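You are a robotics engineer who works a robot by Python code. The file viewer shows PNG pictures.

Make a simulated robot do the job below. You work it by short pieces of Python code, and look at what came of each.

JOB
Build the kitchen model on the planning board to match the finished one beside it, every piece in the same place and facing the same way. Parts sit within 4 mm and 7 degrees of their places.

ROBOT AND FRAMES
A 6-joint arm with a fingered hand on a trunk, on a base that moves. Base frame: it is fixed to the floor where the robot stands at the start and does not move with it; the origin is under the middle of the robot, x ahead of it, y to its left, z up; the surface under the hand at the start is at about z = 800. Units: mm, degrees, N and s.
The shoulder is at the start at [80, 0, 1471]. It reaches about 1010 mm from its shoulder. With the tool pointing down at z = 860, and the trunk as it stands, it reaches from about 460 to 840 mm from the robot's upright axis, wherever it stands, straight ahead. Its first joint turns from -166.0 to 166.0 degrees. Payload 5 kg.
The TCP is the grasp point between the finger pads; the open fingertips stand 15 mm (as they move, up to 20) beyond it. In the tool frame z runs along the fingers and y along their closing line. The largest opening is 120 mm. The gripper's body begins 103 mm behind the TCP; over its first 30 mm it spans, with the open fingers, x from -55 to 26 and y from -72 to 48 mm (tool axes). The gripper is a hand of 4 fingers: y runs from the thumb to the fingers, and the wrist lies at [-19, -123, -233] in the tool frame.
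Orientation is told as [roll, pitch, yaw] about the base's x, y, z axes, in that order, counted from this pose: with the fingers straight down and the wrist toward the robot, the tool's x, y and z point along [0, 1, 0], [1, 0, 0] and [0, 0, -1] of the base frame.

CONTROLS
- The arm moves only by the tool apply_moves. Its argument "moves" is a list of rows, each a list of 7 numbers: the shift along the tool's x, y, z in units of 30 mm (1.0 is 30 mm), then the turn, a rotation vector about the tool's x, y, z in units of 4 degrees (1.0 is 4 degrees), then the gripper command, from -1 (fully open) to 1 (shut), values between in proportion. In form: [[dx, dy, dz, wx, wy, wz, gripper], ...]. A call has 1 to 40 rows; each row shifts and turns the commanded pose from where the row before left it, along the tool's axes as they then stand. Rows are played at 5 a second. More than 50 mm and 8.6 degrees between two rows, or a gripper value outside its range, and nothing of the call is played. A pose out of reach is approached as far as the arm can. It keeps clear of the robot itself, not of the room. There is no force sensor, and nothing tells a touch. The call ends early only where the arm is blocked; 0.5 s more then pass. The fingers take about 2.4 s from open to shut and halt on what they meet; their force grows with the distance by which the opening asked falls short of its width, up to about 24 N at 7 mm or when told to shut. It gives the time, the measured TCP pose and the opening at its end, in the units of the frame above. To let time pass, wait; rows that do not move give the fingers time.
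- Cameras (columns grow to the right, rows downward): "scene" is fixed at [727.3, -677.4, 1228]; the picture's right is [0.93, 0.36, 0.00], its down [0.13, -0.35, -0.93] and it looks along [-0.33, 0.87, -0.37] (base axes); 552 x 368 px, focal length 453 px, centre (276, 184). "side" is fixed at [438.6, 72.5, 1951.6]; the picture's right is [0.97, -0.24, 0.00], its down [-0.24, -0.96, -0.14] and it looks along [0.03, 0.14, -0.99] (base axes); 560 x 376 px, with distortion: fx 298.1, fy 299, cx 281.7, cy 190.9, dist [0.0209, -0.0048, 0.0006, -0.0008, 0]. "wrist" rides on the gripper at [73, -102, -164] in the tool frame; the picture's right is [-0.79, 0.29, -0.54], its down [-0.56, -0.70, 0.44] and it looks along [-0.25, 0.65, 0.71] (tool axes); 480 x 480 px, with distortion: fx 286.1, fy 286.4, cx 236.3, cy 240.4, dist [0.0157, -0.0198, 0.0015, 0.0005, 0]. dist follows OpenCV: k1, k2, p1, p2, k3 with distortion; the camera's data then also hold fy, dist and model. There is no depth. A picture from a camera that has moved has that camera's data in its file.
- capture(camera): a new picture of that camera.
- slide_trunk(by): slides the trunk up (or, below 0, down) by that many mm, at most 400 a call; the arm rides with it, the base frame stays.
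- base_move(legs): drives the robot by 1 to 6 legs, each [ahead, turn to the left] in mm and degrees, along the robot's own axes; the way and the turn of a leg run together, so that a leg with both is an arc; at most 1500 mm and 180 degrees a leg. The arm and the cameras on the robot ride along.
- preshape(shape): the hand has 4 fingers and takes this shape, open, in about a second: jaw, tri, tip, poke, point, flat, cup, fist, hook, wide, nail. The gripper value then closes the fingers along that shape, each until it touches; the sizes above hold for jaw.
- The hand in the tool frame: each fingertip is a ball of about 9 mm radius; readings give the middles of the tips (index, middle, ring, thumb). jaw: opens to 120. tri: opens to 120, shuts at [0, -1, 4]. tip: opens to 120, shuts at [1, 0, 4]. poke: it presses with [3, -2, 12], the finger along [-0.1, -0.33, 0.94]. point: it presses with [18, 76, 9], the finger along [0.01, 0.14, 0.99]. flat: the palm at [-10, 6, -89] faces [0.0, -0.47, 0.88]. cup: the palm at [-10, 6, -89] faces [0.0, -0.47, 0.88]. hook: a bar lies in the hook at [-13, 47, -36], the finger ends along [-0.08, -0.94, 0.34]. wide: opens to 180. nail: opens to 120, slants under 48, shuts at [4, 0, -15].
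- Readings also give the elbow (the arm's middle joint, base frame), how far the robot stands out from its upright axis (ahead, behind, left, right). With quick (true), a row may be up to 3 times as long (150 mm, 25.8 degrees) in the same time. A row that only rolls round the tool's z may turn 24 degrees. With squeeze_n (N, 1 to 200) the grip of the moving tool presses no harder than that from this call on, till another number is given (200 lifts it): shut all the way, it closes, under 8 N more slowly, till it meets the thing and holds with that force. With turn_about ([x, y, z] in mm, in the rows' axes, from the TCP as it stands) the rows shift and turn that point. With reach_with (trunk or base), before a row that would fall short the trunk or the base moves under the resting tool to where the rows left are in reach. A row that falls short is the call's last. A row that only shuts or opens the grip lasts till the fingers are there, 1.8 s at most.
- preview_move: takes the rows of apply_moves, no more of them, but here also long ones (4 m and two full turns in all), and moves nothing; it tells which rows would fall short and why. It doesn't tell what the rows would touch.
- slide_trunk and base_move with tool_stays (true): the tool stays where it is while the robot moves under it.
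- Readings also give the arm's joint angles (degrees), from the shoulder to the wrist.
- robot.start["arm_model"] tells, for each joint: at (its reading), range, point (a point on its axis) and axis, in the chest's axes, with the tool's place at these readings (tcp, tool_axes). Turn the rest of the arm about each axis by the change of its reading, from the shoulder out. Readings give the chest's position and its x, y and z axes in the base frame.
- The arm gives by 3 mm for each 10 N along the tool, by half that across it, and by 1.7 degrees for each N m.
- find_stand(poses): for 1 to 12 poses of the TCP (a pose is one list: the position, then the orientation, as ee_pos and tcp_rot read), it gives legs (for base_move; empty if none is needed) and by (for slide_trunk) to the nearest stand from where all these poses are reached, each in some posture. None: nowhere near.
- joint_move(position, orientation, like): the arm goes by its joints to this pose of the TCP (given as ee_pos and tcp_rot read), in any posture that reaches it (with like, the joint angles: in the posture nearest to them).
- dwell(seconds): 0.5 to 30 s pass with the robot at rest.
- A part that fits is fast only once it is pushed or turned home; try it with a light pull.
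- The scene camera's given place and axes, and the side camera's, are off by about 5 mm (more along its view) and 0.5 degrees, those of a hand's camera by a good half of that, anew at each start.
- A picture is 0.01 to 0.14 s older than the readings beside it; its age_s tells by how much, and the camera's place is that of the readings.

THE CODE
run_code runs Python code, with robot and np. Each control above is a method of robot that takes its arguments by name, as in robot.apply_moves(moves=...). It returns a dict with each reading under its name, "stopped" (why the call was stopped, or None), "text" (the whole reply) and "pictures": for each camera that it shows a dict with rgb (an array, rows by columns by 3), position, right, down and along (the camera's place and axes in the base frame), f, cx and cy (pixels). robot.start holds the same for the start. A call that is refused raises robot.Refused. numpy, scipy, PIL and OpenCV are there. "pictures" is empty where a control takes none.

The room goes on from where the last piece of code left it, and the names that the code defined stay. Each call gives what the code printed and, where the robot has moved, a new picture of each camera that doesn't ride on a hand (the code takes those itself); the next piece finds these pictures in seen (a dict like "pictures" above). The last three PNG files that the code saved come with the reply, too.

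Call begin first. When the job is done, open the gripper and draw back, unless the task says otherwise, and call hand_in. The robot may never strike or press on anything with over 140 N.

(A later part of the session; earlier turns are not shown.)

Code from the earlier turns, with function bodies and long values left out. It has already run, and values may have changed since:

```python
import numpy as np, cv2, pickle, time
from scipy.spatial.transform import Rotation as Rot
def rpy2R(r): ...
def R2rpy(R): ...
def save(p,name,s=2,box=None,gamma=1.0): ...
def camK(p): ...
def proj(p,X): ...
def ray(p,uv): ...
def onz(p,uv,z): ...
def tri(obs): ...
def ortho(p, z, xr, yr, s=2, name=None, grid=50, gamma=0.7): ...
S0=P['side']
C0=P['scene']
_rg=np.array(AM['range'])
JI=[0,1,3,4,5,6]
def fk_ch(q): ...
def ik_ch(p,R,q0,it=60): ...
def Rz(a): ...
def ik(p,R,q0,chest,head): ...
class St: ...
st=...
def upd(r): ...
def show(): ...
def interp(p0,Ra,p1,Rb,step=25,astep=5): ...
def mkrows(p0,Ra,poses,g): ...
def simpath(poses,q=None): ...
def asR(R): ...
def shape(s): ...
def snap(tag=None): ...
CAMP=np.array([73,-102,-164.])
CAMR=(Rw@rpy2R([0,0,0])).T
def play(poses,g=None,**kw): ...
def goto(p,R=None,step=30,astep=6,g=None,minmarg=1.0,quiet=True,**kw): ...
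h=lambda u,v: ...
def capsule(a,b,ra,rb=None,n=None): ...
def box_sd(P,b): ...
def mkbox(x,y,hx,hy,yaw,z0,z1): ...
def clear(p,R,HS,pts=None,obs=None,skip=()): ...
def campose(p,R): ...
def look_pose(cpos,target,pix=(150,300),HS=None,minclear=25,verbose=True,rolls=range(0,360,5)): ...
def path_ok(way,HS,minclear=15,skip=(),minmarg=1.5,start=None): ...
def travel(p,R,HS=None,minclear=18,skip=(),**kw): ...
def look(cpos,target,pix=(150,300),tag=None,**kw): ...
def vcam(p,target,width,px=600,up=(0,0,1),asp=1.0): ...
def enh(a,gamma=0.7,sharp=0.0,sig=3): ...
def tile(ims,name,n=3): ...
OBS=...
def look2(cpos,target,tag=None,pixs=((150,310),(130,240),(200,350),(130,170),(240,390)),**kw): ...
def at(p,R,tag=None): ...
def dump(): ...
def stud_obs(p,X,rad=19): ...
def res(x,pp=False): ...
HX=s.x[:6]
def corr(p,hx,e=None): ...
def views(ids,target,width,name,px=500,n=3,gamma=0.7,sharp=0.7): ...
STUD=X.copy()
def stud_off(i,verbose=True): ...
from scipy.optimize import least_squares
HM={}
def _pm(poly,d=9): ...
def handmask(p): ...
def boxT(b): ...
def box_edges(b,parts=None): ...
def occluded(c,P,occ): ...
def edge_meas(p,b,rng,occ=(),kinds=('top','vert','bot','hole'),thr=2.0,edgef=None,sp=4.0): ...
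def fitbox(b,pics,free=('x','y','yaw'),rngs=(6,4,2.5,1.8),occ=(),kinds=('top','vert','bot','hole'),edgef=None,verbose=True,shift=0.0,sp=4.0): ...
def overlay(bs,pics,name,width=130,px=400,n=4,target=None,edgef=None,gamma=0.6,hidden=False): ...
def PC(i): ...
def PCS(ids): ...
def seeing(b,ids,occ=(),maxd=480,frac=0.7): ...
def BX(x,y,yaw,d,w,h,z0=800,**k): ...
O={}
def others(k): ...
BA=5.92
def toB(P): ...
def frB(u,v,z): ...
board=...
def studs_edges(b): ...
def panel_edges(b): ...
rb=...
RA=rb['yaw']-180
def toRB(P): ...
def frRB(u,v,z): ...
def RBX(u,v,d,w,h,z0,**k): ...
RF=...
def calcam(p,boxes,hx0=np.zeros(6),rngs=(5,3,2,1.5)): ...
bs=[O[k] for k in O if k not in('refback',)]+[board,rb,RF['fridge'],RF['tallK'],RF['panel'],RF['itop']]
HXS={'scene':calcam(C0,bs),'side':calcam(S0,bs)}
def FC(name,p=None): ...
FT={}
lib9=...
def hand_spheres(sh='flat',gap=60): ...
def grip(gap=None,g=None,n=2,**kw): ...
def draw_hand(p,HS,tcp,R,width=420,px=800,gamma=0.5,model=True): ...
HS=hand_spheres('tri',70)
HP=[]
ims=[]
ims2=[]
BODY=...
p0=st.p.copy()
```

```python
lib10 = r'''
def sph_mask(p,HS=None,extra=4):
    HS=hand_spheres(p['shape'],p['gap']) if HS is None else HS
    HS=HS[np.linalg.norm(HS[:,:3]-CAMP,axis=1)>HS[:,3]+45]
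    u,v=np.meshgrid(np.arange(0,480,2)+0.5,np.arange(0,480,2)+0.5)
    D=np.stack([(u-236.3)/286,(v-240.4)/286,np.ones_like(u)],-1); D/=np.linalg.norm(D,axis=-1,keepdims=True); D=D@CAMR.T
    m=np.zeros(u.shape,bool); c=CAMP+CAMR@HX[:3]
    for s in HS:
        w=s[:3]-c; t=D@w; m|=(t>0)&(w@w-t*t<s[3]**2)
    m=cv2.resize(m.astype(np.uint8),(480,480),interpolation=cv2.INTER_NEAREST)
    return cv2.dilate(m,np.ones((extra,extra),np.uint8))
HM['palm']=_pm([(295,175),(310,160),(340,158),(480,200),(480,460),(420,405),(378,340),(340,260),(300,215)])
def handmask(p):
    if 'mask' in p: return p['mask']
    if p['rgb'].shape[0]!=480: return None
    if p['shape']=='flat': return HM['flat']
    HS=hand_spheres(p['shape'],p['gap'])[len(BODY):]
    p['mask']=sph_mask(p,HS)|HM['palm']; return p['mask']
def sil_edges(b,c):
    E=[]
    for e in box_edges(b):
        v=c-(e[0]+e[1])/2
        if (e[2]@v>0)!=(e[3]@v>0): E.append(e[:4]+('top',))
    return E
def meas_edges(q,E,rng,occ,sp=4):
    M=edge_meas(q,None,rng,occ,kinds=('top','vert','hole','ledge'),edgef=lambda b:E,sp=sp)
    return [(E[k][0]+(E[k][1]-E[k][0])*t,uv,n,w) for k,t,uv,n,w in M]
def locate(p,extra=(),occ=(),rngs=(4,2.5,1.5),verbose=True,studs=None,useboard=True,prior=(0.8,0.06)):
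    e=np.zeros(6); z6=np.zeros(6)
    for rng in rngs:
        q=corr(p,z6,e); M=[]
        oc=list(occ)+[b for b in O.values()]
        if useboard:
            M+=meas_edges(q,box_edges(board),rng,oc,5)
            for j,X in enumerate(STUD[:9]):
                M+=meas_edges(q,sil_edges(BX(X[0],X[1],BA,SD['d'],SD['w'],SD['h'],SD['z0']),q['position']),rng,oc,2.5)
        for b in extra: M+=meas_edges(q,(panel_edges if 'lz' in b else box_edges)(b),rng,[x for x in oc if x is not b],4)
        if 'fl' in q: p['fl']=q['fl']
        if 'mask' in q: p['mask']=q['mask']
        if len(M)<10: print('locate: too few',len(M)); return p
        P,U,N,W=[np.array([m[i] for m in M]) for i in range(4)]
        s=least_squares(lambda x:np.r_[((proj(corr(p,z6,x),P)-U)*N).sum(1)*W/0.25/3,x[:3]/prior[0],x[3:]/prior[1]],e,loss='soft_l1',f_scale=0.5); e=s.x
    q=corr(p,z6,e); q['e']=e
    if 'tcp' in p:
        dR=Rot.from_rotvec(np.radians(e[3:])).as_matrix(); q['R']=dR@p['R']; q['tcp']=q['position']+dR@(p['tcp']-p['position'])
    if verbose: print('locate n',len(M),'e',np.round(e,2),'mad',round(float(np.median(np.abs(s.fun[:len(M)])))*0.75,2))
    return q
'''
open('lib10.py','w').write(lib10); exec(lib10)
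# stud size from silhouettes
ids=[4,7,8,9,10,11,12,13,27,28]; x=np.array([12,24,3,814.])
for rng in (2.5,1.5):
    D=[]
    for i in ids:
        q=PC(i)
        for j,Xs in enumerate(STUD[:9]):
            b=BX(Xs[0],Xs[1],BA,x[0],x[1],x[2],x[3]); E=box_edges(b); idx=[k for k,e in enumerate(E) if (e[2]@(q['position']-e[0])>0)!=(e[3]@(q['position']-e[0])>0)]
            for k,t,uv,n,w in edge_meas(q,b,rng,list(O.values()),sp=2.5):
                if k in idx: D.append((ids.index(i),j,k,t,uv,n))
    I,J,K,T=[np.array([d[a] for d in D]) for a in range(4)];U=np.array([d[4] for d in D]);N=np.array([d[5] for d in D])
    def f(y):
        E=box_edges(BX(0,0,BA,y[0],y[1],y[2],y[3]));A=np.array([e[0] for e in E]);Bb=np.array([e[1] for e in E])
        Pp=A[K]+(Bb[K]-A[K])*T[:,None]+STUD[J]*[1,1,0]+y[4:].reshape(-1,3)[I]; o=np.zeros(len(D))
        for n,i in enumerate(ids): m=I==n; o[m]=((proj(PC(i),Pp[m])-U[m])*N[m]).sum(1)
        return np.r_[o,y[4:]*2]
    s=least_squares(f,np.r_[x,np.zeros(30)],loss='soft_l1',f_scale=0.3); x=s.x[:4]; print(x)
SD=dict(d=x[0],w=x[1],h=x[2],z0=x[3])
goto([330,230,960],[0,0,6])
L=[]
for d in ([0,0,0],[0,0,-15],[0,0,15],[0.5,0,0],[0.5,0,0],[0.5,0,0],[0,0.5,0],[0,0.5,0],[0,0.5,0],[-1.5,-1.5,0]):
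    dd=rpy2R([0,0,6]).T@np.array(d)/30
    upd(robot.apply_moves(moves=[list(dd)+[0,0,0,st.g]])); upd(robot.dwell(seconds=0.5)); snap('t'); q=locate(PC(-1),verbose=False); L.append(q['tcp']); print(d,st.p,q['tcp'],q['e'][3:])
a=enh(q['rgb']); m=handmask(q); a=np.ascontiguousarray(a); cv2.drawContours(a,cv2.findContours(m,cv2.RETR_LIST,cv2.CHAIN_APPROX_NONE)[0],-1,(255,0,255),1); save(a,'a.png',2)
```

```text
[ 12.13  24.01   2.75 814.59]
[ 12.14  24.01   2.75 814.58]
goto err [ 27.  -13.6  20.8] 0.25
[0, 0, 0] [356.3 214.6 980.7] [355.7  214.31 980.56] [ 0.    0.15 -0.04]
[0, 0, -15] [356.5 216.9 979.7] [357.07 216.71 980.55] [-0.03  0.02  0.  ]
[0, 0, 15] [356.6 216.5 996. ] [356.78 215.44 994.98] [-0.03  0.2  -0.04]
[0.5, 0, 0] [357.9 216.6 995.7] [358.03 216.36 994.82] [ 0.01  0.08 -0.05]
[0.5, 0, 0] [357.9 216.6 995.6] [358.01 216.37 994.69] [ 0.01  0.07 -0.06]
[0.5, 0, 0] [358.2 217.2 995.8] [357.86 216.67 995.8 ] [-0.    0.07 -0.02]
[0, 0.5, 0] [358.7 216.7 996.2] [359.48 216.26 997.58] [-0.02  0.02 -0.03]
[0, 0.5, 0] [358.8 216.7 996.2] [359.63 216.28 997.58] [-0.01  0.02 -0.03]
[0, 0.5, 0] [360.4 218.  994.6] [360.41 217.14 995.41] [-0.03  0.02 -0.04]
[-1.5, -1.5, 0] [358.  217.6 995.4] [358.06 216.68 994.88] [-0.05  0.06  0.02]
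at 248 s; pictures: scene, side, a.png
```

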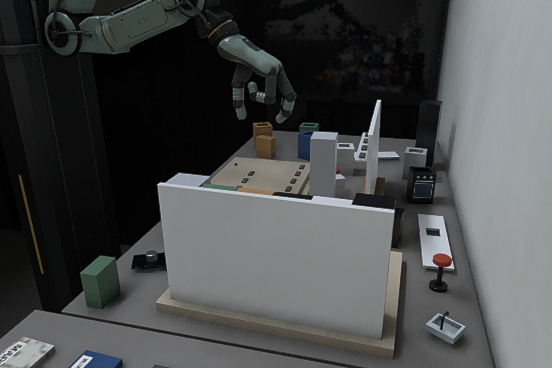

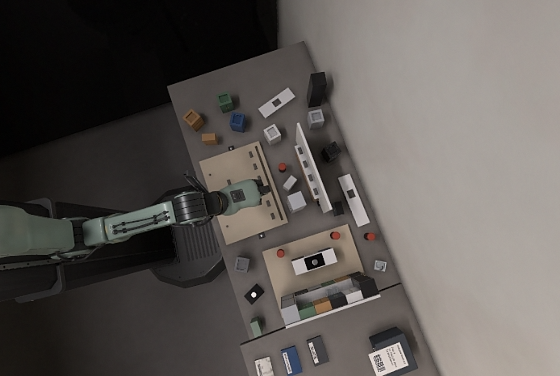

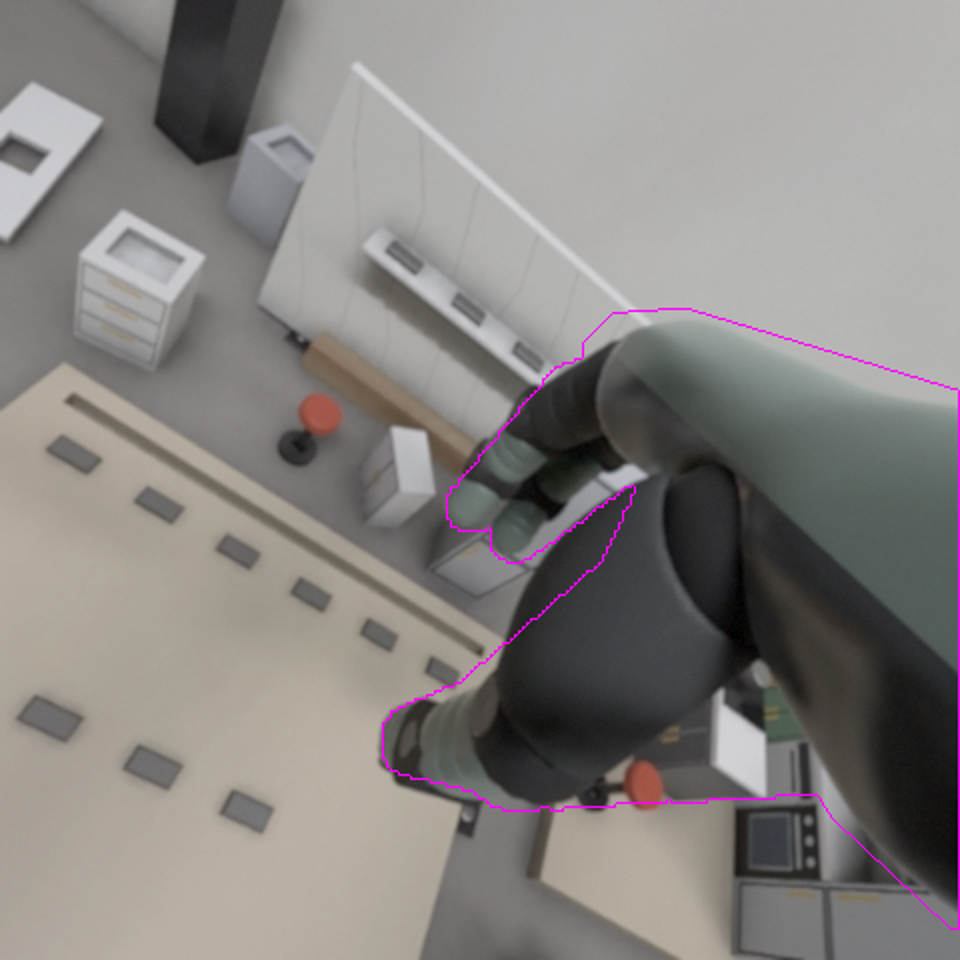

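```python
poses=interp(st.p,st.R,np.array([330,230,900.]),rpy2R([0,0,6]),30,6)
print(robot.preview_move(moves=mkrows(st.p,st.R,poses,st.g))['text']); show()
goto([400,215,1050],[0,0,6])
upd(robot.base_move(legs=[[-190,0]])); upd(robot.dwell(seconds=1.5)); show()
goto([330,230,960],[0,0,6]); show()
L=[]
for d in ([0,0,0],[0,0,-15],[0,0,15],[0.5,0,0],[0.5,0,0],[0.5,0,0],[0,0.5,0],[0,0.5,0],[0,0.5,0],[-1.5,-1.5,0],[0,0,-1],[0,0,-1]):
    dd=rpy2R([0,0,6]).T@np.array(d)/30
    upd(robot.apply_moves(moves=[list(dd)+[0,0,0,st.g]])); upd(robot.dwell(seconds=0.5)); snap('t'); q=locate(PC(-1),verbose=False,prior=(3,0.2))
    Rc=np.array([q['right'],q['down'],q['along']])
    if not L: ref=Rc@(np.array([340,270,815.])-q['position'])
    pt=q['position']+Rc.T@ref; L.append(pt); print(d,st.p,q['tcp'],pt-L[0],q['e'][3:])
```

```text
would fall short: row 1, 2, 3, 4 (row 1: the arm would meet the robot's body; short by 15.0 mm and 0.0 degrees; the last pose is in reach with the trunk moved by -200.0 mm; with reach_with the robot looks for a place from which the rows are in reach)
fingertips at the last pose, as now bent (base frame): [[373.0, 245.0, 896.0], [375.0, 223.0, 896.0], [326.0, 196.0, 966.0], [286.0, 225.0, 897.0]]
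t 248.4 p [358.0, 217.6, 995.4] rot [-0.2, 0.1, 6.2] gap 70.4 q [1.0, -17.2, 0.0, 126.0, 4.7, -72.2, -7.6] base [-92.6, 192.2, -0.3] chestz 1557.4
t 253.0 p [211.6, 213.3, 1051.2] rot [0.1, 0.0, 5.9] gap 70.4 q [1.7, -8.5, 0.0, 128.2, 5.1, -82.9, -7.2] base [-277.4, 198.0, -0.7] chestz 1557.7
t 254.8 p [329.7, 230.3, 959.0] rot [0.1, 0.0, 5.9] gap 70.4 q [-1.4, 4.7, 0.0, 98.2, 3.5, -66.1, -5.6] base [-277.4, 198.0, -0.7] chestz 1557.7
[0, 0, 0] [329.7 230.4 958.8] [329.36 230.19 958.79] [0. 0. 0.] [ 0.07  0.16 -0.02]
[0, 0, -15] [330.9 229.6 945.4] [332.77 229.87 946.35] [  0.14  -0.56 -15.1 ] [0.03 0.12 0.11]
[0, 0, 15] [329.7 231.3 960.7] [330.4  231.76 961.69] [-0.53  0.17  0.5 ] [-0.06  0.21  0.01]
[0.5, 0, 0] [331.1 230.7 959.2] [331.52 230.94 958.63] [ 0.25  0.34 -0.38] [ 0.03  0.21 -0.02]
[0.5, 0, 0] [331.1 230.7 959.7] [331.57 230.62 959.72] [ 1.42 -0.23 -0.62] [-0.05  0.19 -0.09]
[0.5, 0, 0] [330.7 230.9 959.7] [330.92 230.9  959.67] [ 0.9   0.01 -0.63] [-0.06  0.18 -0.09]
[0, 0.5, 0] [330.8 230.9 959.7] [331.09 230.95 959.65] [ 0.98 -0.04 -0.63] [-0.05  0.18 -0.09]
[0, 0.5, 0] [330.9 231.5 957.9] [332.18 231.6  958.59] [ 0.65  0.91 -0.72] [ 0.04  0.14 -0.03]
[0, 0.5, 0] [330.9 231.5 957.9] [332.22 231.6  958.5 ] [ 0.68  0.91 -0.7 ] [ 0.05  0.14 -0.02]
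[-1.5, -1.5, 0] [329.4 229.4 958.8] [329.73 229.05 958.88] [-0.75  0.33 -0.84] [ 0.01  0.24 -0.1 ]
[0, 0, -1] [328.7 230.3 958. ] [329.56 230.67 958.66] [-0.47 -0.24 -1.65] [-0.03  0.1  -0.  ]
[0, 0, -1] [329.5 230.7 956.2] [330.06 229.59 957.33] [-0.53 -0.24 -2.79] [-0.08  0.18  0.04]
at 266 s; pictures: scene, side
```

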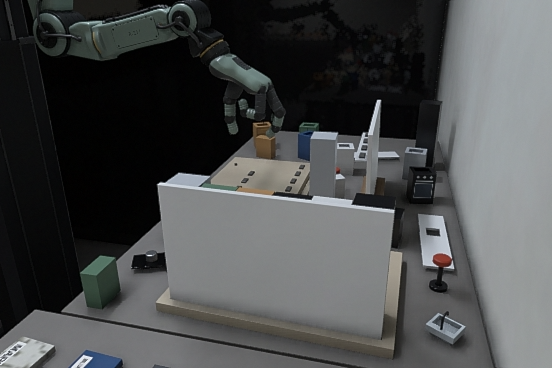

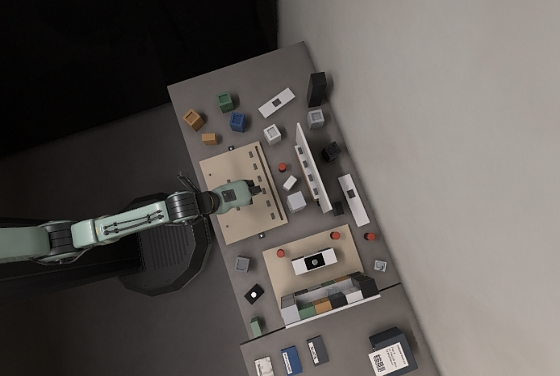

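```python
O['hob']=BX(282,-116,122,42,65,2.5,805)
O['hob']=fitbox(O['hob'],PCS([5,19,20,21,22,24]),('x','y','yaw','z0'),(8,5,3),others('hob'),kinds=('top',))
O['hob']=fitbox(O['hob'],PCS([5,19,20,21,22,24]),('x','y','yaw','z0','d','w'),(2.5,1.5),others('hob'),kinds=('top',),shift=0.5)
def circ_edges(b,n=12):
    E=[];R=Rz(0)
    for k in range(n):
        a0,a1=2*np.pi*k/n,2*np.pi*(k+1)/n; r=b['r']/np.cos(np.pi/n)**0.5
        A=np.array([b['x']+r*np.cos(a0),b['y']+r*np.sin(a0),b['z0']+b['h']]);B=np.array([b['x']+r*np.cos(a1),b['y']+r*np.sin(a1),b['z0']+b['h']])
        E.append((A,B,np.array([0,0,1.]),np.array([0,0,1.]),'top'))
    return E
def vpix(i,target,width,px,uv):
    v=vcam(PC(i) if not isinstance(i,dict) else i,target,width,px); return v,uv
tg=[280,-112,808]
print('pot top',tri([vpix(19,tg,110,500,(214,179)),vpix(20,tg,110,500,(247,176)),vpix(21,tg,110,500,(281,193)),vpix(22,tg,110,500,(289,225)),vpix(23,tg,110,500,(211,219)),vpix(24,tg,110,500,(262,178))]))
tg=[532,-55,890]
X,_=tri([vpix(25,tg,200,600,(301,283)),vpix(26,tg,200,600,(290,291))]); print('ref pot',X,toRB(X))
Cc=corr(C0,HXS['scene']);Cc['id']='sc'; Sc=corr(S0,HXS['side']);Sc['id']='sd'
O['sink']=BX(763,-121,65,36,38,8,805)
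ps=[PC(34),PC(25),PC(32),PC(26),Cc]
O['sink']=fitbox(O['sink'],ps,('x','y','yaw','z0'),(5,3,2),others('sink'),kinds=('top','vert'),sp=2)
O['sink']=fitbox(O['sink'],ps,('x','y','yaw','z0','d','w','h'),(2,1.5),others('sink'),sp=2,shift=0.5)
ims=overlay(O['sink'],ps,None,width=80,px=360)+overlay(O['hob'],PCS([19,20,21,22,24]),None,width=100,px=360)
tile(ims,'a.png',5)
ims=[]
for p in [PC(34),PC(25),PC(33),PC(26),Cc]: ims.append(enh(vcam(p,[750,-15,825],100,360)['rgb'],0.6,0.6,5))
for p in PCS([9,10,11,12,30]): ims.append(enh(vcam(p,[498,315,825],100,360)['rgb'],0.6,0.6,5))
tile(ims,'b.png',5)
ortho(PC(30),799.6,(560,820),(150,560),3,'c.png',grid=20)
```

```text
{'x': 286.44, 'y': -117.48, 'yaw': 120.33, 'z0': 807.09} n 308 views 6 mad 0.61
{'x': 286.42, 'y': -117.59, 'yaw': 120.52, 'z0': 807.12, 'd': 42.84, 'w': 65.01} n 304 views 6 mad 0.26
pot top (array([ 286.96, -117.73,  821.75]), [array([6.2, 5.7]), array([0.3, 0.7]), array([-1.6, -4.9]), array([ 3.6, -3.1]), array([-2.9, -4.1]), array([1.1, 2.1])])
ref pot [526.67 -51.21 904.6 ] [-114.71    1.25  904.6 ]
{'x': 765.12, 'y': -122.53, 'yaw': 64.85, 'z0': 804.58} n 300 views 5 mad 0.46
{'x': 764.49, 'y': -122.18, 'yaw': 64.19, 'z0': 803.81, 'd': 35.04, 'w': 36.66, 'h': 8.73} n 419 views 5 mad 0.16
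at 266 s; pictures: a.png, b.png, c.png
```

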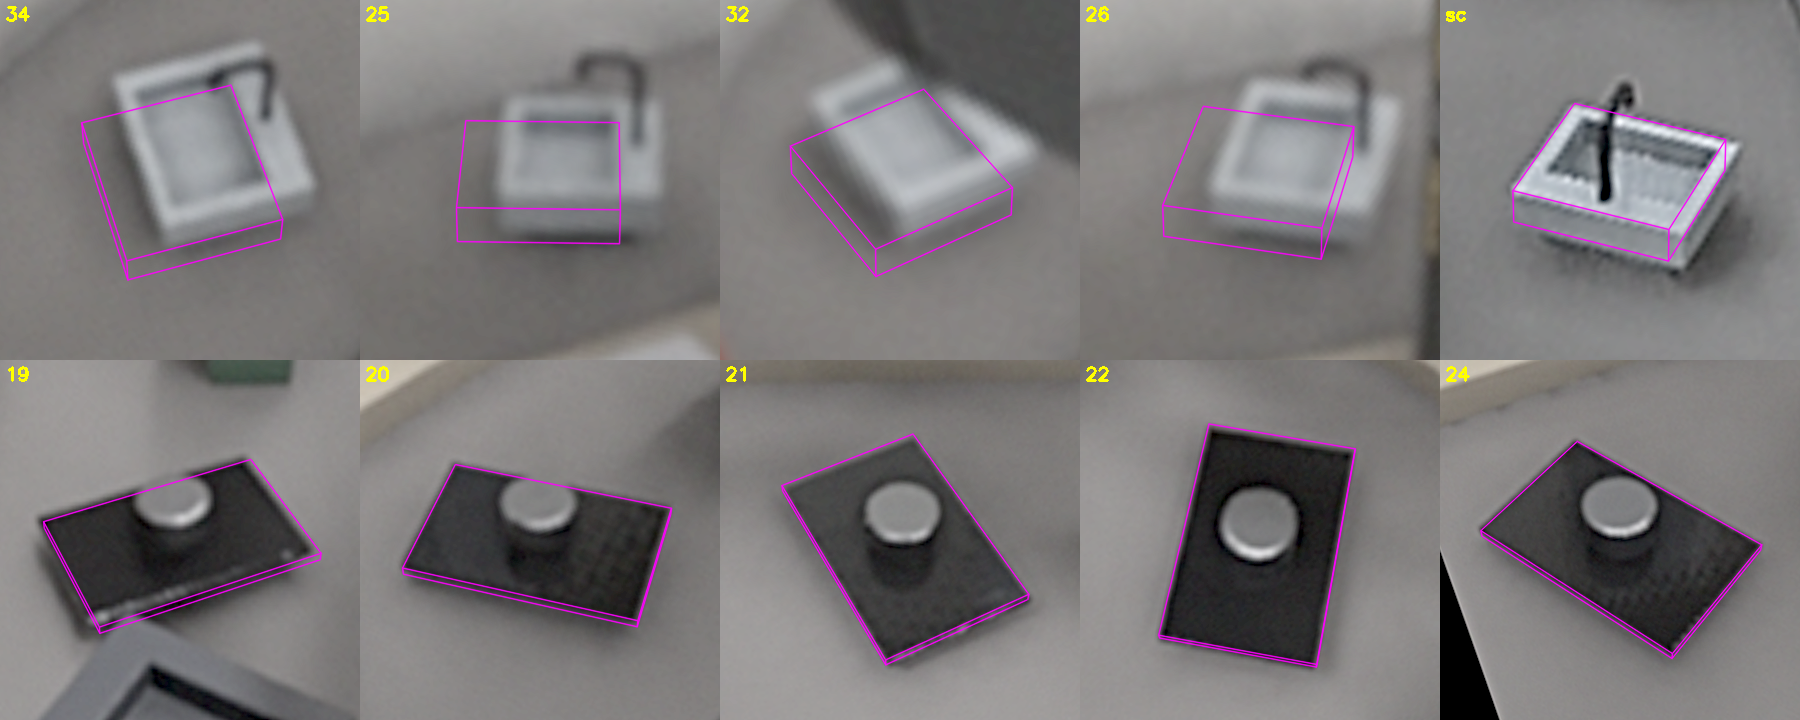

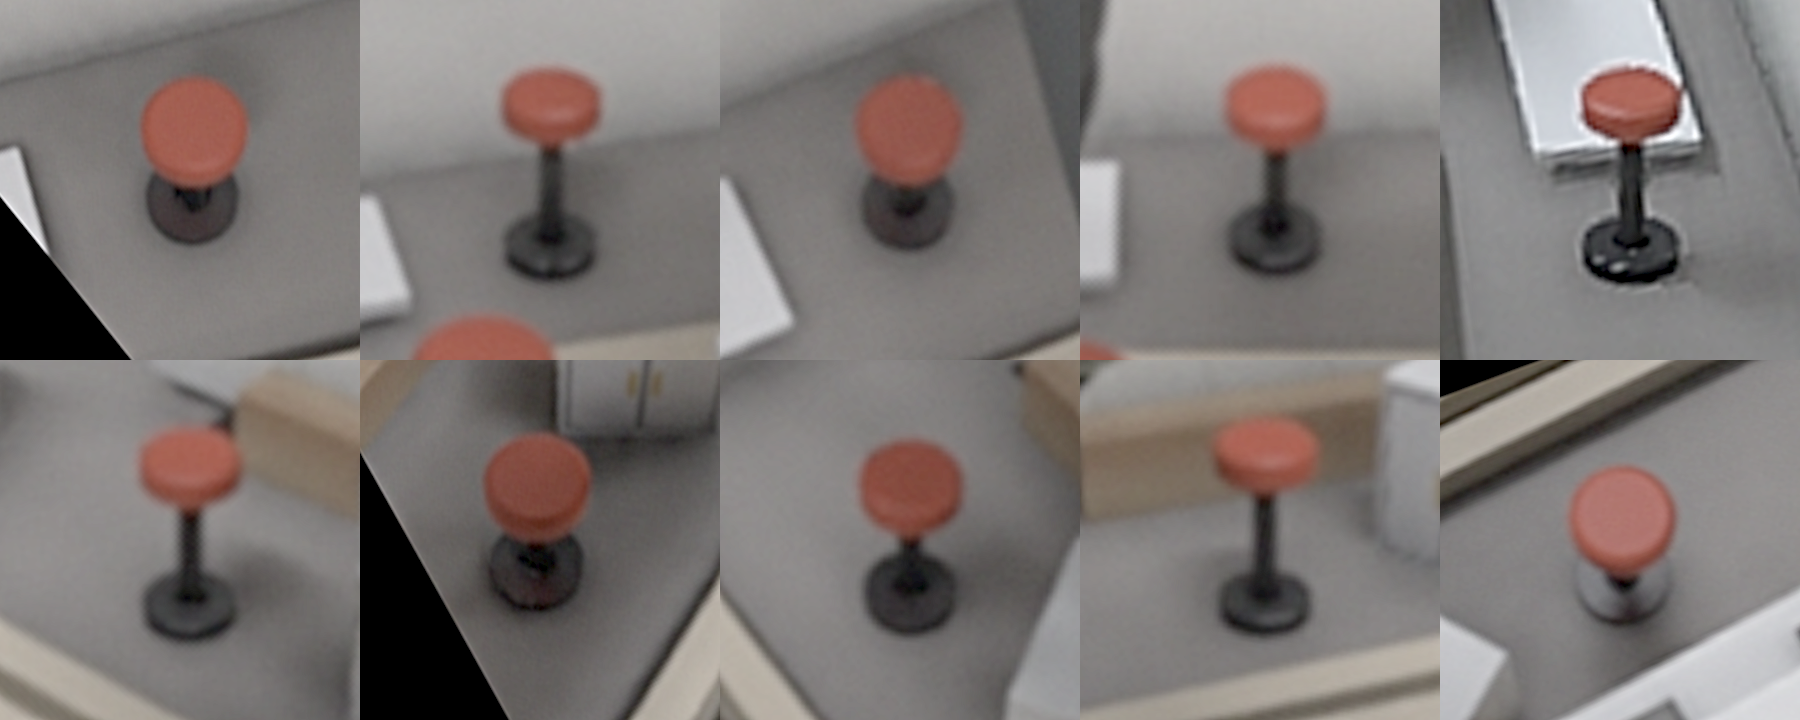

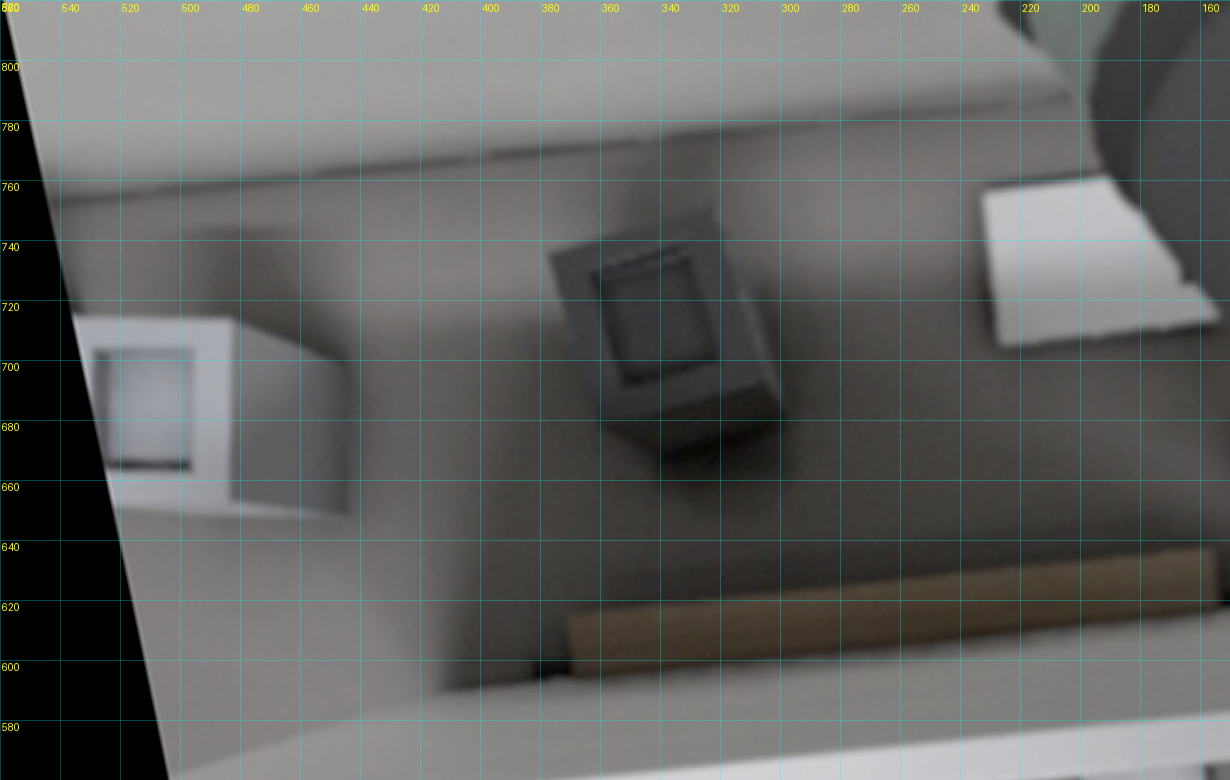

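```python
O['sink']=BX(768,-131,64,36,38,8.5,805.5)
O['sink']=fitbox(O['sink'],ps,('x','y','yaw','z0'),(4,3,2),others('sink'),kinds=('top','vert'),sp=2)
O['sink']=fitbox(O['sink'],ps,('x','y','yaw','z0','d','w','h'),(2,1.5),others('sink'),sp=2,shift=0.5)
ims=overlay(O['sink'],ps,'b.png',width=80,px=360,n=5)
lib11 = r'''
def red_c(p,X,rad=26):
    v=vcam(p,X,2*rad+10,186); a=v['rgb'].astype(float); m=((a[...,0]-a[...,1])>0.5*np.percentile((a[...,0]-a[...,1]),95)).astype(np.uint8)
    nl,lab,stats,cen=cv2.connectedComponentsWithStats(m)
    if nl<2: return None
    l=1+np.argmax(stats[1:,4]); return v,cen[l]
def b2o(b,pad=0):
    R,c=boxT(b); m=c+R@np.array([0,0,b['h']/2]); ex=abs(R[0,2])+abs(R[1,2]); 
    return (m,(b['d']/2+pad+ex*b['h']/2,b['w']/2+pad,b['h']/2),b['yaw'])
def build_obs():
    global OBS
    OBS={}
    c=frB(100,0,0); OBS['table']=mkbox(c[0],c[1],330,1500,BA,700,799.6)
    c=frB(370+200,0,0); OBS['room']=mkbox(c[0],c[1],200,2000,BA,0,2500)
    c=frB(80,-900,0); OBS['stuff']=mkbox(c[0],c[1],300,310,BA,799,830); OBS['printer']=mkbox(710,-420,80,90,BA,799,900)
    OBS['board']=b2o(board); OBS['rboard']=b2o(rb)
    c=frB(191.8,-30,0); OBS['holder']=mkbox(c[0],c[1],24,112,BA,799,826)
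    for k,b in O.items():
        if k=='refback': continue
        OBS[k]=b2o(b)
        if 'lz' in b:
            R,c=boxT(b); o=c+R@np.array([b['d']/2+b['ld']/2,0,b['lz']]); OBS['ledge']=mkbox(o[0],o[1],b['ld']/2,b['lw']/2,b['yaw'],o[2]-4,o[2]+3)
        if k=='hob': OBS['pot']=mkbox(b['x'],b['y'],10,10,0,b['z0'],b['z0']+15)
        if k=='sink':
            R,c=boxT(b); o=c+R@np.array([-7,0,0]); OBS['tap']=mkbox(o[0],o[1],9,2,b['yaw'],b['z0'],b['z0']+32)
    for k,(u,v,hu,hv,z) in dict(rfr=(4,-127.5,29,26,992),rtall=(4,127.5,29,26,992),rpan=(29,0,4,154,1000),rwall=(11,0,14,102,992),rbase=(0,0,25,102,900),risl=(-115.5,0,25,77,908),rs1=(-175.5,105,14,14,872),rs2=(-175.5,-105,14,14,872)).items():
        c=frRB(u,v,0); OBS[k]=mkbox(c[0],c[1],hu,hv,RA,799,z)
def ik(p,R,q0,chest,head):
    A=Rz(head); q,ok=ik_ch(A.T@(np.array(p)-chest),A.T@R,q0)
    marg=min(min(q[i]-_rg[i][0],_rg[i][1]-q[i]) for i in JI); marg=min(marg,q[1]+15,q[3]-12,abs(q[5])-8)
    pts=fk_ch(q)[2]@A.T+chest
    return q,ok,marg,pts
def resync(): st.cp=st.p.copy(); st.cR=st.R.copy()
def play(poses,g=None,alpha=0.35,check=True,**kw):
    g=st.g if g is None else g
    for i in range(0,len(poses),40):
        ch=poses[i:i+40]; rows=mkrows(st.cp,st.cR,ch,g)
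        if check:
            t=robot.preview_move(moves=rows)['text']
            if not t.startswith('every row'): raise Exception('preview: '+t)
        upd(robot.apply_moves(moves=rows,**kw)); st.g=g
        st.cp,st.cR=np.array(ch[-1][0],float),ch[-1][1].copy()
        e=st.p-st.cp; er=Rot.from_matrix(st.R@st.cR.T).as_rotvec()
        if st.r.get('stopped') or 'short' in st.r['text']: print(st.r['text']); resync(); return False
        if alpha:
            a=alpha if np.linalg.norm(e)<3.5 else 0.8
            if np.linalg.norm(e)>3.5: print('large err',e)
            st.cp=st.cp+a*e; st.cR=Rot.from_rotvec(er*alpha).as_matrix()@st.cR
    return True
def line(p,R=None,step=20,astep=5,**kw):
    R=st.cR if R is None else asR(R)
    if not play(interp(st.cp,st.cR,np.array(p,float),R,step,astep),**kw): raise Exception('stopped')
def rel(d,rv=(0,0,0),step=10,astep=3,alpha=0,about=None,**kw):
    dR=Rot.from_rotvec(np.radians(rv)).as_matrix(); p=st.cp+np.array(d,float)
    if about is not None: p=p+(dR-np.eye(3))@(st.cp-np.array(about))
    line(p,dR@st.cR,step,astep,alpha=alpha,**kw)
def settle(p,R,n=2):
    for k in range(n):
        upd(robot.dwell(seconds=0.5)); e=st.p-st.cp; er=Rot.from_matrix(st.R@st.cR.T).as_rotvec()
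        st.cp=st.cp+0.3*e; st.cR=Rot.from_rotvec(er*0.3).as_matrix()@st.cR
        line(p,R,alpha=0.25)
def drive(d,turn=0):
    upd(robot.base_move(legs=[[d,turn]])); upd(robot.dwell(seconds=1.5)); resync(); show()
def trunk(by):
    upd(robot.slide_trunk(by=by)); upd(robot.dwell(seconds=1.0)); resync(); show()
def box_pts(b,sp=9):
    P=[]
    for A,B,_,_,k in box_edges(b):
        if k!='hole': P+=list(np.linspace(A,B,max(2,int(np.linalg.norm(B-A)/sp)+1)))
    return np.array(P)
st.held=None
def HSnow(gap=None):
    H=hand_spheres(st.r['shape'],st.r['finger_gap'] if gap is None else gap)
    if st.held is not None: H=np.vstack([H,np.c_[st.held['pts'],np.ones(len(st.held['pts']))]])
    return H
def travel(p,R,HS=None,minclear=15,skip=(),step=30,astep=6,via=None):
    HS=HSnow() if HS is None else HS
    p=np.array(p,float);R=asR(R); cands=[[(p,R)]]; p0,Ra=st.cp,st.cR
    for z in (920,950,980,1020,1060,1100,1140,1180):
        if z>min(p[2],p0[2]):
            cands.append([(np.r_[p0[:2],max(z,p0[2])],Ra),(np.r_[p[:2],max(z,p[2])],R),(p,R)])
    for z in (980,1020,1060,1100,1140):
      for mid in ([380,250],[330,400],[330,100],[430,250],[480,450],[480,30]):
        Rm=Ra@Rot.from_rotvec(Rot.from_matrix(Ra.T@R).as_rotvec()/2).as_matrix()
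        for Rm_ in (Rm,rpy2R([0,0,0])):
            cands.append([(np.r_[p0[:2],max(z-40,p0[2])],Ra),(np.r_[mid,z],Rm_),(np.r_[p[:2],max(z-40,p[2])],R),(p,R)])
    if via is not None: cands=[[(np.array(a,float),asR(b)) for a,b in via]+[(p,R)]]
    log=[]
    c0=min(clear(p0,Ra,HS,skip=skip)[0],clear(p,R,HS,skip=skip)[0])
    if c0<2: raise Exception('end pose too near %s %s'%(clear(p0,Ra,HS,skip=skip),clear(p,R,HS,skip=skip)))
    for w in cands:
        ok,c,m=path_ok(w,HS,min(minclear,c0-1),skip); log.append((c,round(m)))
        if ok:
            poses=[];pp,RR=p0,Ra
            for p1,R1 in w:
                if np.linalg.norm(p1-pp)>0.05 or np.linalg.norm(R1-RR)>0.0005:
                    poses+=interp(pp,RR,p1,R1,step,astep); poses.append(poses[-1])
                pp,RR=p1,R1
            if poses and not play(poses[:-1]): raise Exception('stopped')
            return
    raise Exception('no path '+str(log[:9]))
def path_ok(way,HS,minclear=15,skip=(),minmarg=1.5,start=None):
    p,R,q=(st.cp,st.cR,st.q) if start is None else start
    worst=(1e9,None);mm=1e9
    for p1,R1 in way:
        poses=interp(p,R,np.array(p1,float),R1,12,4)
        for pp,RR in poses:
            q,ok,m,pts=ik(pp,RR,q,st.chest,st.head)
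            if not ok: return False,'ik',-99
            mm=min(mm,m); c=clear(pp,RR,HS,pts,skip=skip)
            if c[0]<worst[0]: worst=c
            if worst[0]<minclear or mm<minmarg: return False,(round(float(worst[0]),1),worst[1]),mm
        p,R=poses[-1]
    return True,(round(float(worst[0]),1),worst[1]),mm
def toolR(yaw,ty=0,tx=0): return rpy2R([0,0,yaw])@Rot.from_euler('YX',[ty,tx],degrees=True).as_matrix()
def reach(p,R,chest=None,head=None):
    chest=st.chest if chest is None else np.array(chest,float); head=st.head if head is None else head
    w=np.array(p)+R@np.array([-19,-123,-233.])-chest; az=np.degrees(np.arctan2(w[1],w[0]-80))-head
    best=None
    for j5,j4 in ((-70,0),(-80,60),(-80,-60)):
        q,ok,m,pts=ik(p,R,[-az,15,0,85,j4,j5,0],chest,head)
        if ok and q[5]<0 and (best is None or m>best[2]): best=(q,ok,m,pts)
        if best is not None and best[2]>0: break
    return best
def pic(tag=None):
    upd(robot.dwell(seconds=0.5)); snap(tag); return PC(-1)
'''
open('lib11.py','w').write(lib11); exec(lib11)
for k,X0,ids in (('stoolA',[498,315,852],[9,10,11,12,30,31,27,28]),('stoolB',[750,-15,852],[34,25,33,26,32])):
    X,rr=tri([red_c(PC(i),X0) for i in ids]); print(k,X,np.abs(rr).max()); O[k]=BX(X[0],X[1],0,26,26,X[2]+4-799.6,799.6)
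X,rr=tri([red_c(PC(i),frRB(-175.5,105,866)) for i in [25,26,32,33]]); print('ref stool',toRB(X))
X,rr=tri([red_c(PC(i),frRB(-175.5,-105,866)) for i in [4,5,20,22,32]]); print('ref stool',toRB(X))
O['hob'].update(z0=806.8); build_obs(); resync()
b=O['blue']; Rg=toolR(b['yaw']-180); pg=np.array([b['x'],b['y'],856.0])
print(clear(pg,Rg,hand_spheres('tri',68),reach(pg,Rg)[3],skip=('blue',)),reach(pg,Rg)[0])
travel(pg+[0,0,70],Rg); settle(pg+[0,0,70],Rg); q=pic('pre'); 
bb=fitbox(b,[q],('x','y','yaw'),(4,2.5,1.5),others('blue'))
overlay(bb,[q],'a.png',px=700,width=160)
```

```text
{'x': 764.4, 'y': -132.39, 'yaw': 63.79, 'z0': 806.51} n 326 views 5 mad 0.32
{'x': 764.37, 'y': -132.5, 'yaw': 64.04, 'z0': 805.8, 'd': 35.75, 'w': 36.53, 'h': 8.02} n 461 views 5 mad 0.12
stoolA [500.27 312.59 850.14] 5.1
stoolB [753.33 -18.94 847.9 ] 2.8
ref stool [-175.26  104.73  864.98]
ref stool [-175.41 -105.87  867.29]
Traceback (most recent call last):
  File "code31", line 140, in <module>
    print(clear(pg,Rg,hand_spheres('tri',68),reach(pg,Rg)[3],skip=('blue',)),reach(pg,Rg)[0])
                                             ~~~~~~~~~~~~^^^
TypeError: 'NoneType' object is not subscriptable
at 266 s; pictures: b.png
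```

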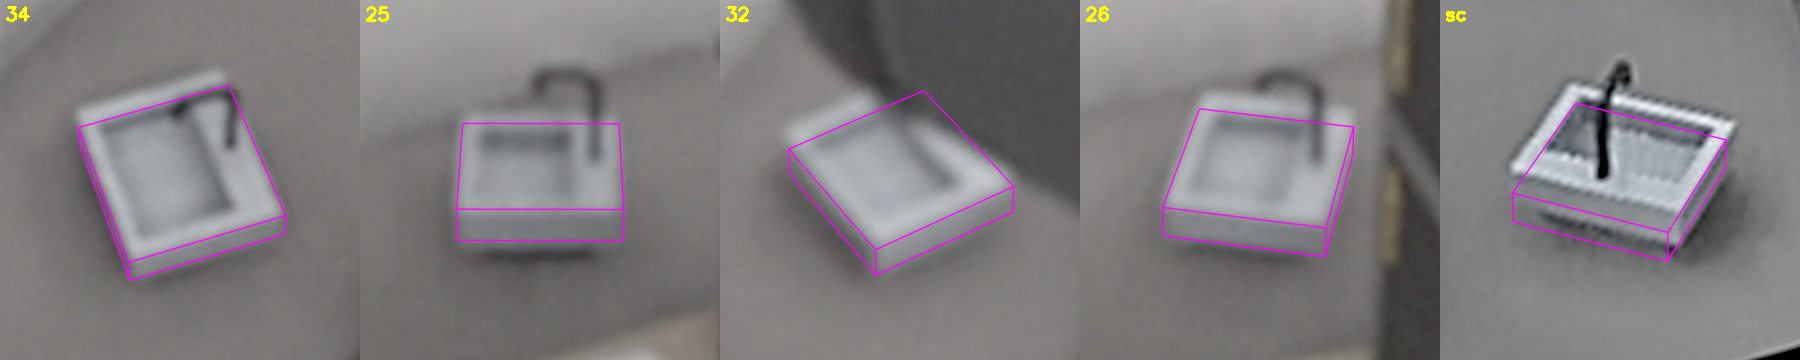

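```python
lib12 = r'''
def stand_eval(poses,dx,cz,HS=None,skip=()):
    ch=st.chest+Rz(st.head)@np.array([dx,0,0]); ch[2]=cz; m=1e9; cl=1e9
    for p,R in poses:
        r=reach(p,R,ch)
        if r is None: return None
        m=min(m,r[2]); cl=min(cl,clear(np.array(p,float),R,np.array([[0,0,-200,1.]]),r[3],skip=skip)[0])
    return m,cl
def stand_table(poses,xs=(-400,-340,-280,-220,-160,-100,-40),zs=(1555,1500,1450,1400,1350)):
    print('  z\\x '+''.join('%9d'%x for x in xs))
    for cz in zs:
        s='%5d '%cz
        for x in xs:
            r=stand_eval(poses,x-st.chest[0],cz); s+='       --' if r is None else ' %4.0f/%3.0f'%r
        print(s)
'''
open('lib12.py','w').write(lib12); exec(lib12)
def gp(k,dz=856): b=O[k]; return np.array([b['x'],b['y'],dz]),toolR(b['yaw']-180)
Rp=toolR(BA)
for k,(u,v) in dict(blue=(-115,51),white=(-115,0),dark=(-115,-51),orange=(0,77),green=(0,25)).items():
    p,R=gp(k); print(k); stand_table([(p,R),(p+[0,0,110],R),(frB(u,v,870),Rp),(frB(u,v,960),Rp)])
```

```text
blue
  z\x      -400     -340     -280     -220     -160     -100      -40
 1555        --       --    9/164    7/164   -1/164  -10/164  -18/164
 1500        --       --   15/164    6/164   -2/164  -10/164  -17/164
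 1450        --   23/164   15/164    7/164   -1/161   -9/159  -18/159
 1400     4/164   24/164   17/160    9/154    1/150   -8/147  -17/143
 1350    21/164   16/158   13/148    8/141    2/136   -6/128  -14/110
white
  z\x      -400     -340     -280     -220     -160     -100      -40
 1555        --       --       --    6/101   -2/101  -11/101  -20/101
 1500        --       --   14/101    6/101   -3/101  -11/101  -20/101
 1450        --       --   15/101    7/101   -2/101  -11/101  -20/101
 1400        --   19/101   17/101    8/101   -0/101  -10/101  -19/101
 1350        --   16/101   13/101   10/101    1/101   -7/101  -17/ 93
dark
  z\x      -400     -340     -280     -220     -160     -100      -40
 1555    32/185   24/185   15/185    7/185   -2/185  -11/185  -20/185
 1500    32/185   23/185   15/185    6/185   -2/185  -11/185  -20/185
 1450    32/185   24/185   15/185    7/185   -2/185  -11/185  -20/185
 1400    28/185   24/185   17/185    9/185    0/185   -9/185  -19/185
 1350    21/185   16/185   12/185    9/185    2/185   -7/177  -17/149
orange
  z\x      -400     -340     -280     -220     -160     -100      -40
 1555        --       --   18/171   18/171   15/171    7/171   -0/171
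 1500        --    1/171   13/171   11/171   11/171    7/171   -1/171
 1450        --   11/171    7/171    5/171    5/171    6/169    0/168
 1400     7/171    5/171    2/170   -0/163   -1/158   -0/156    1/148
 1350     6/171    0/168   -3/157   -5/148   -6/141   -6/125   -5/102
green
  z\x      -400     -340     -280     -220     -160     -100      -40
 1555        --       --       --       --   14/164    6/164   -2/164
 1500        --       --       --   22/164   14/164    6/164   -3/164
 1450        --       --   12/164   23/164   15/164    6/163   -2/162
 1400        --       --   25/164   20/164   16/161    8/153   -0/144
 1350        --       --   20/164   15/154   11/141    9/121    1/ 98
at 266 s; pictures: none, as the robot has not moved
```

```python
travel([350,260,1080],Rp); trunk(-100)
b=O['blue']; pg,Rg=gp('blue')
print(clear(pg,Rg,hand_spheres('tri',68),reach(pg,Rg)[3],skip=('blue',)),reach(pg,Rg)[0])
travel(pg+[0,0,60],Rg); settle(pg+[0,0,60],Rg); q=pic('pre'); show()
bb=fitbox(b,[q],('x','y','yaw'),(4,2.5,1.5),others('blue'))
print(b)
overlay(bb,[q],'a.png',px=700,width=160)
```

```text
t 270.5 p [348.9, 260.3, 983.6] rot [0.1, 0.0, 5.9] gap 70.4 q [-5.2, 12.0, 0.0, 110.1, 0.9, -85.1, -1.1] base [-277.4, 198.0, -0.7] chestz 1457.4
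(np.float64(37.839503623132494), 'green') [-39.47  31.88   0.    57.34 -34.12 -73.77  68.73]
t 275.8 p [375.4, 524.6, 914.6] rot [0.1, 0.1, -24.9] gap 70.4 q [-39.3, 31.2, 0.0, 68.5, -32.8, -82.5, 63.0] base [-277.4, 198.0, -0.7] chestz 1457.2
{'x': 374.97, 'y': 526.95, 'yaw': 155.13} n 131 views 1 mad 0.18
{'x': 375.8369718711444, 'y': 526.2280392276191, 'yaw': 155.34695770694762, 'd': 48, 'w': 50, 'h': 70.7, 'z0': 799.6, 'hd': 28, 'hw': 34, 'hx': 0}
at 276 s; pictures: scene, side, a.png
```

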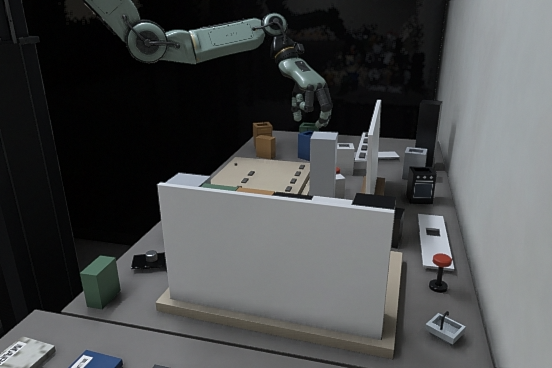

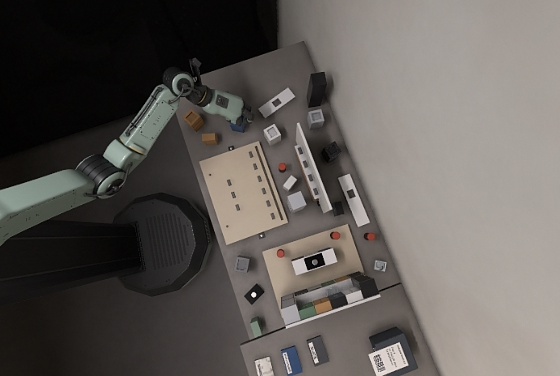

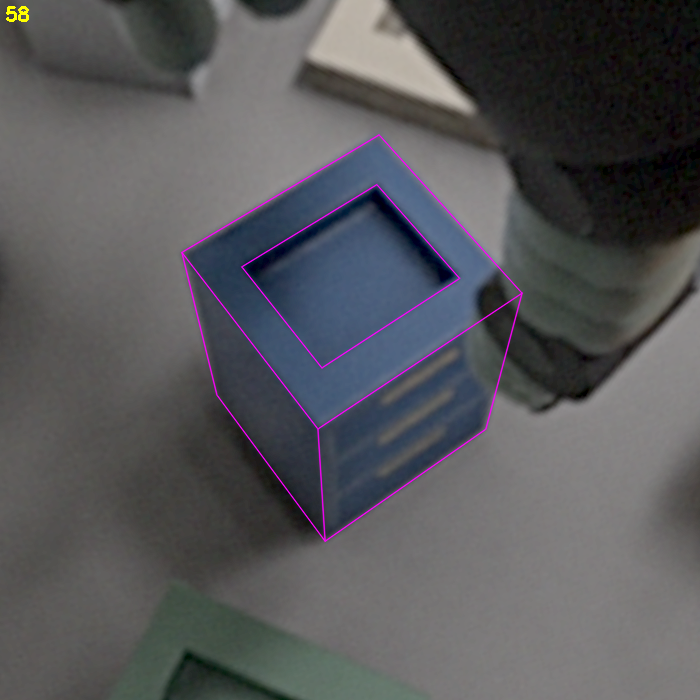

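```python
line(pg,Rg,step=12); settle(pg,Rg,1); q1=pic('at'); show()
b1=fitbox(b,[q1],('x','y','yaw'),(4,2.5,1.5),others('blue'))
grip(54); print(st.r['finger_gap'])
grip(g=1,n=2,squeeze_n=12); print(st.r['finger_gap'],st.r['fingertips']); q2=pic('closed'); show()
b2=fitbox(b1,[q2],('x','y','yaw'),(4,2.5,1.5),others('blue'))
rel([0,0,25],step=8); q3=pic('lift'); show(); print(st.r['fingertips'])
b3=dict(b2,z0=b2['z0']+25,rx=0,ry=0); b3=fitbox(b3,[q3],('x','y','yaw','rx','ry'),(4,2.5,1.5),others('blue'))
def intool(b,q):
    R,c=boxT(b); return q['R'].T@(c-q['tcp']),np.degrees(Rot.from_matrix(q['R'].T@R@(toolR(0).T@Rz(180)).T).as_rotvec())
for bx,qq in ((b1,q1),(b2,q2),(b3,q3)): print(intool(bx,qq))
tile(overlay(b1,[q1],None,px=600,width=130)+overlay(b2,[q2],None,px=600,width=130)+overlay(b3,[q3],None,px=600,width=130),'a.png',3)
```

```text
t 278.6 p [375.3, 526.6, 854.4] rot [-0.2, 0.2, -24.5] gap 70.4 q [-39.4, 31.8, 0.0, 57.5, -33.9, -73.9, 68.5] base [-277.4, 198.0, -0.7] chestz 1457.2
{'x': 375.34, 'y': 527.02, 'yaw': 155.22} n 80 views 1 mad 0.12
54.4
43.5 [[11.6, 30.9, 5.6], [-10.9, 30.2, 4.2], [-33.4, -8.2, -72.6], [0.1, -32.8, 3.0]]
t 281.9 p [376.3, 528.0, 856.4] rot [-0.2, 0.2, -24.5] gap 43.0 q [-39.4, 31.8, 0.0, 57.6, -33.9, -74.0, 68.5] base [-277.4, 198.0, -0.7] chestz 1457.2
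{'x': 373.28, 'y': 527.66, 'yaw': 155.16} n 65 views 1 mad 0.13
t 283.6 p [376.3, 526.3, 880.1] rot [-0.2, 0.2, -24.5] gap 43.0 q [-39.4, 31.4, 0.0, 62.5, -33.3, -77.7, 65.9] base [-277.4, 198.0, -0.7] chestz 1457.2
[[12.0, 29.3, 4.9], [-10.9, 30.2, 4.2], [-33.0, -5.3, -78.3], [0.1, -32.8, 3.0]]
{'x': 373.67, 'y': 527.13, 'yaw': 155.8, 'rx': 0.7, 'ry': -0.12} n 70 views 1 mad 0.1
(array([ 0.59,  0.05, 54.8 ]), array([-0.2 ,  0.2 ,  0.28]))
(array([-1.37, -2.41, 56.81]), array([-0.2 ,  0.2 ,  0.34]))
(array([-0.14, -2.55, 55.51]), array([-0.08, -0.5 , -0.3 ]))
at 284 s; pictures: scene, side, a.png
```

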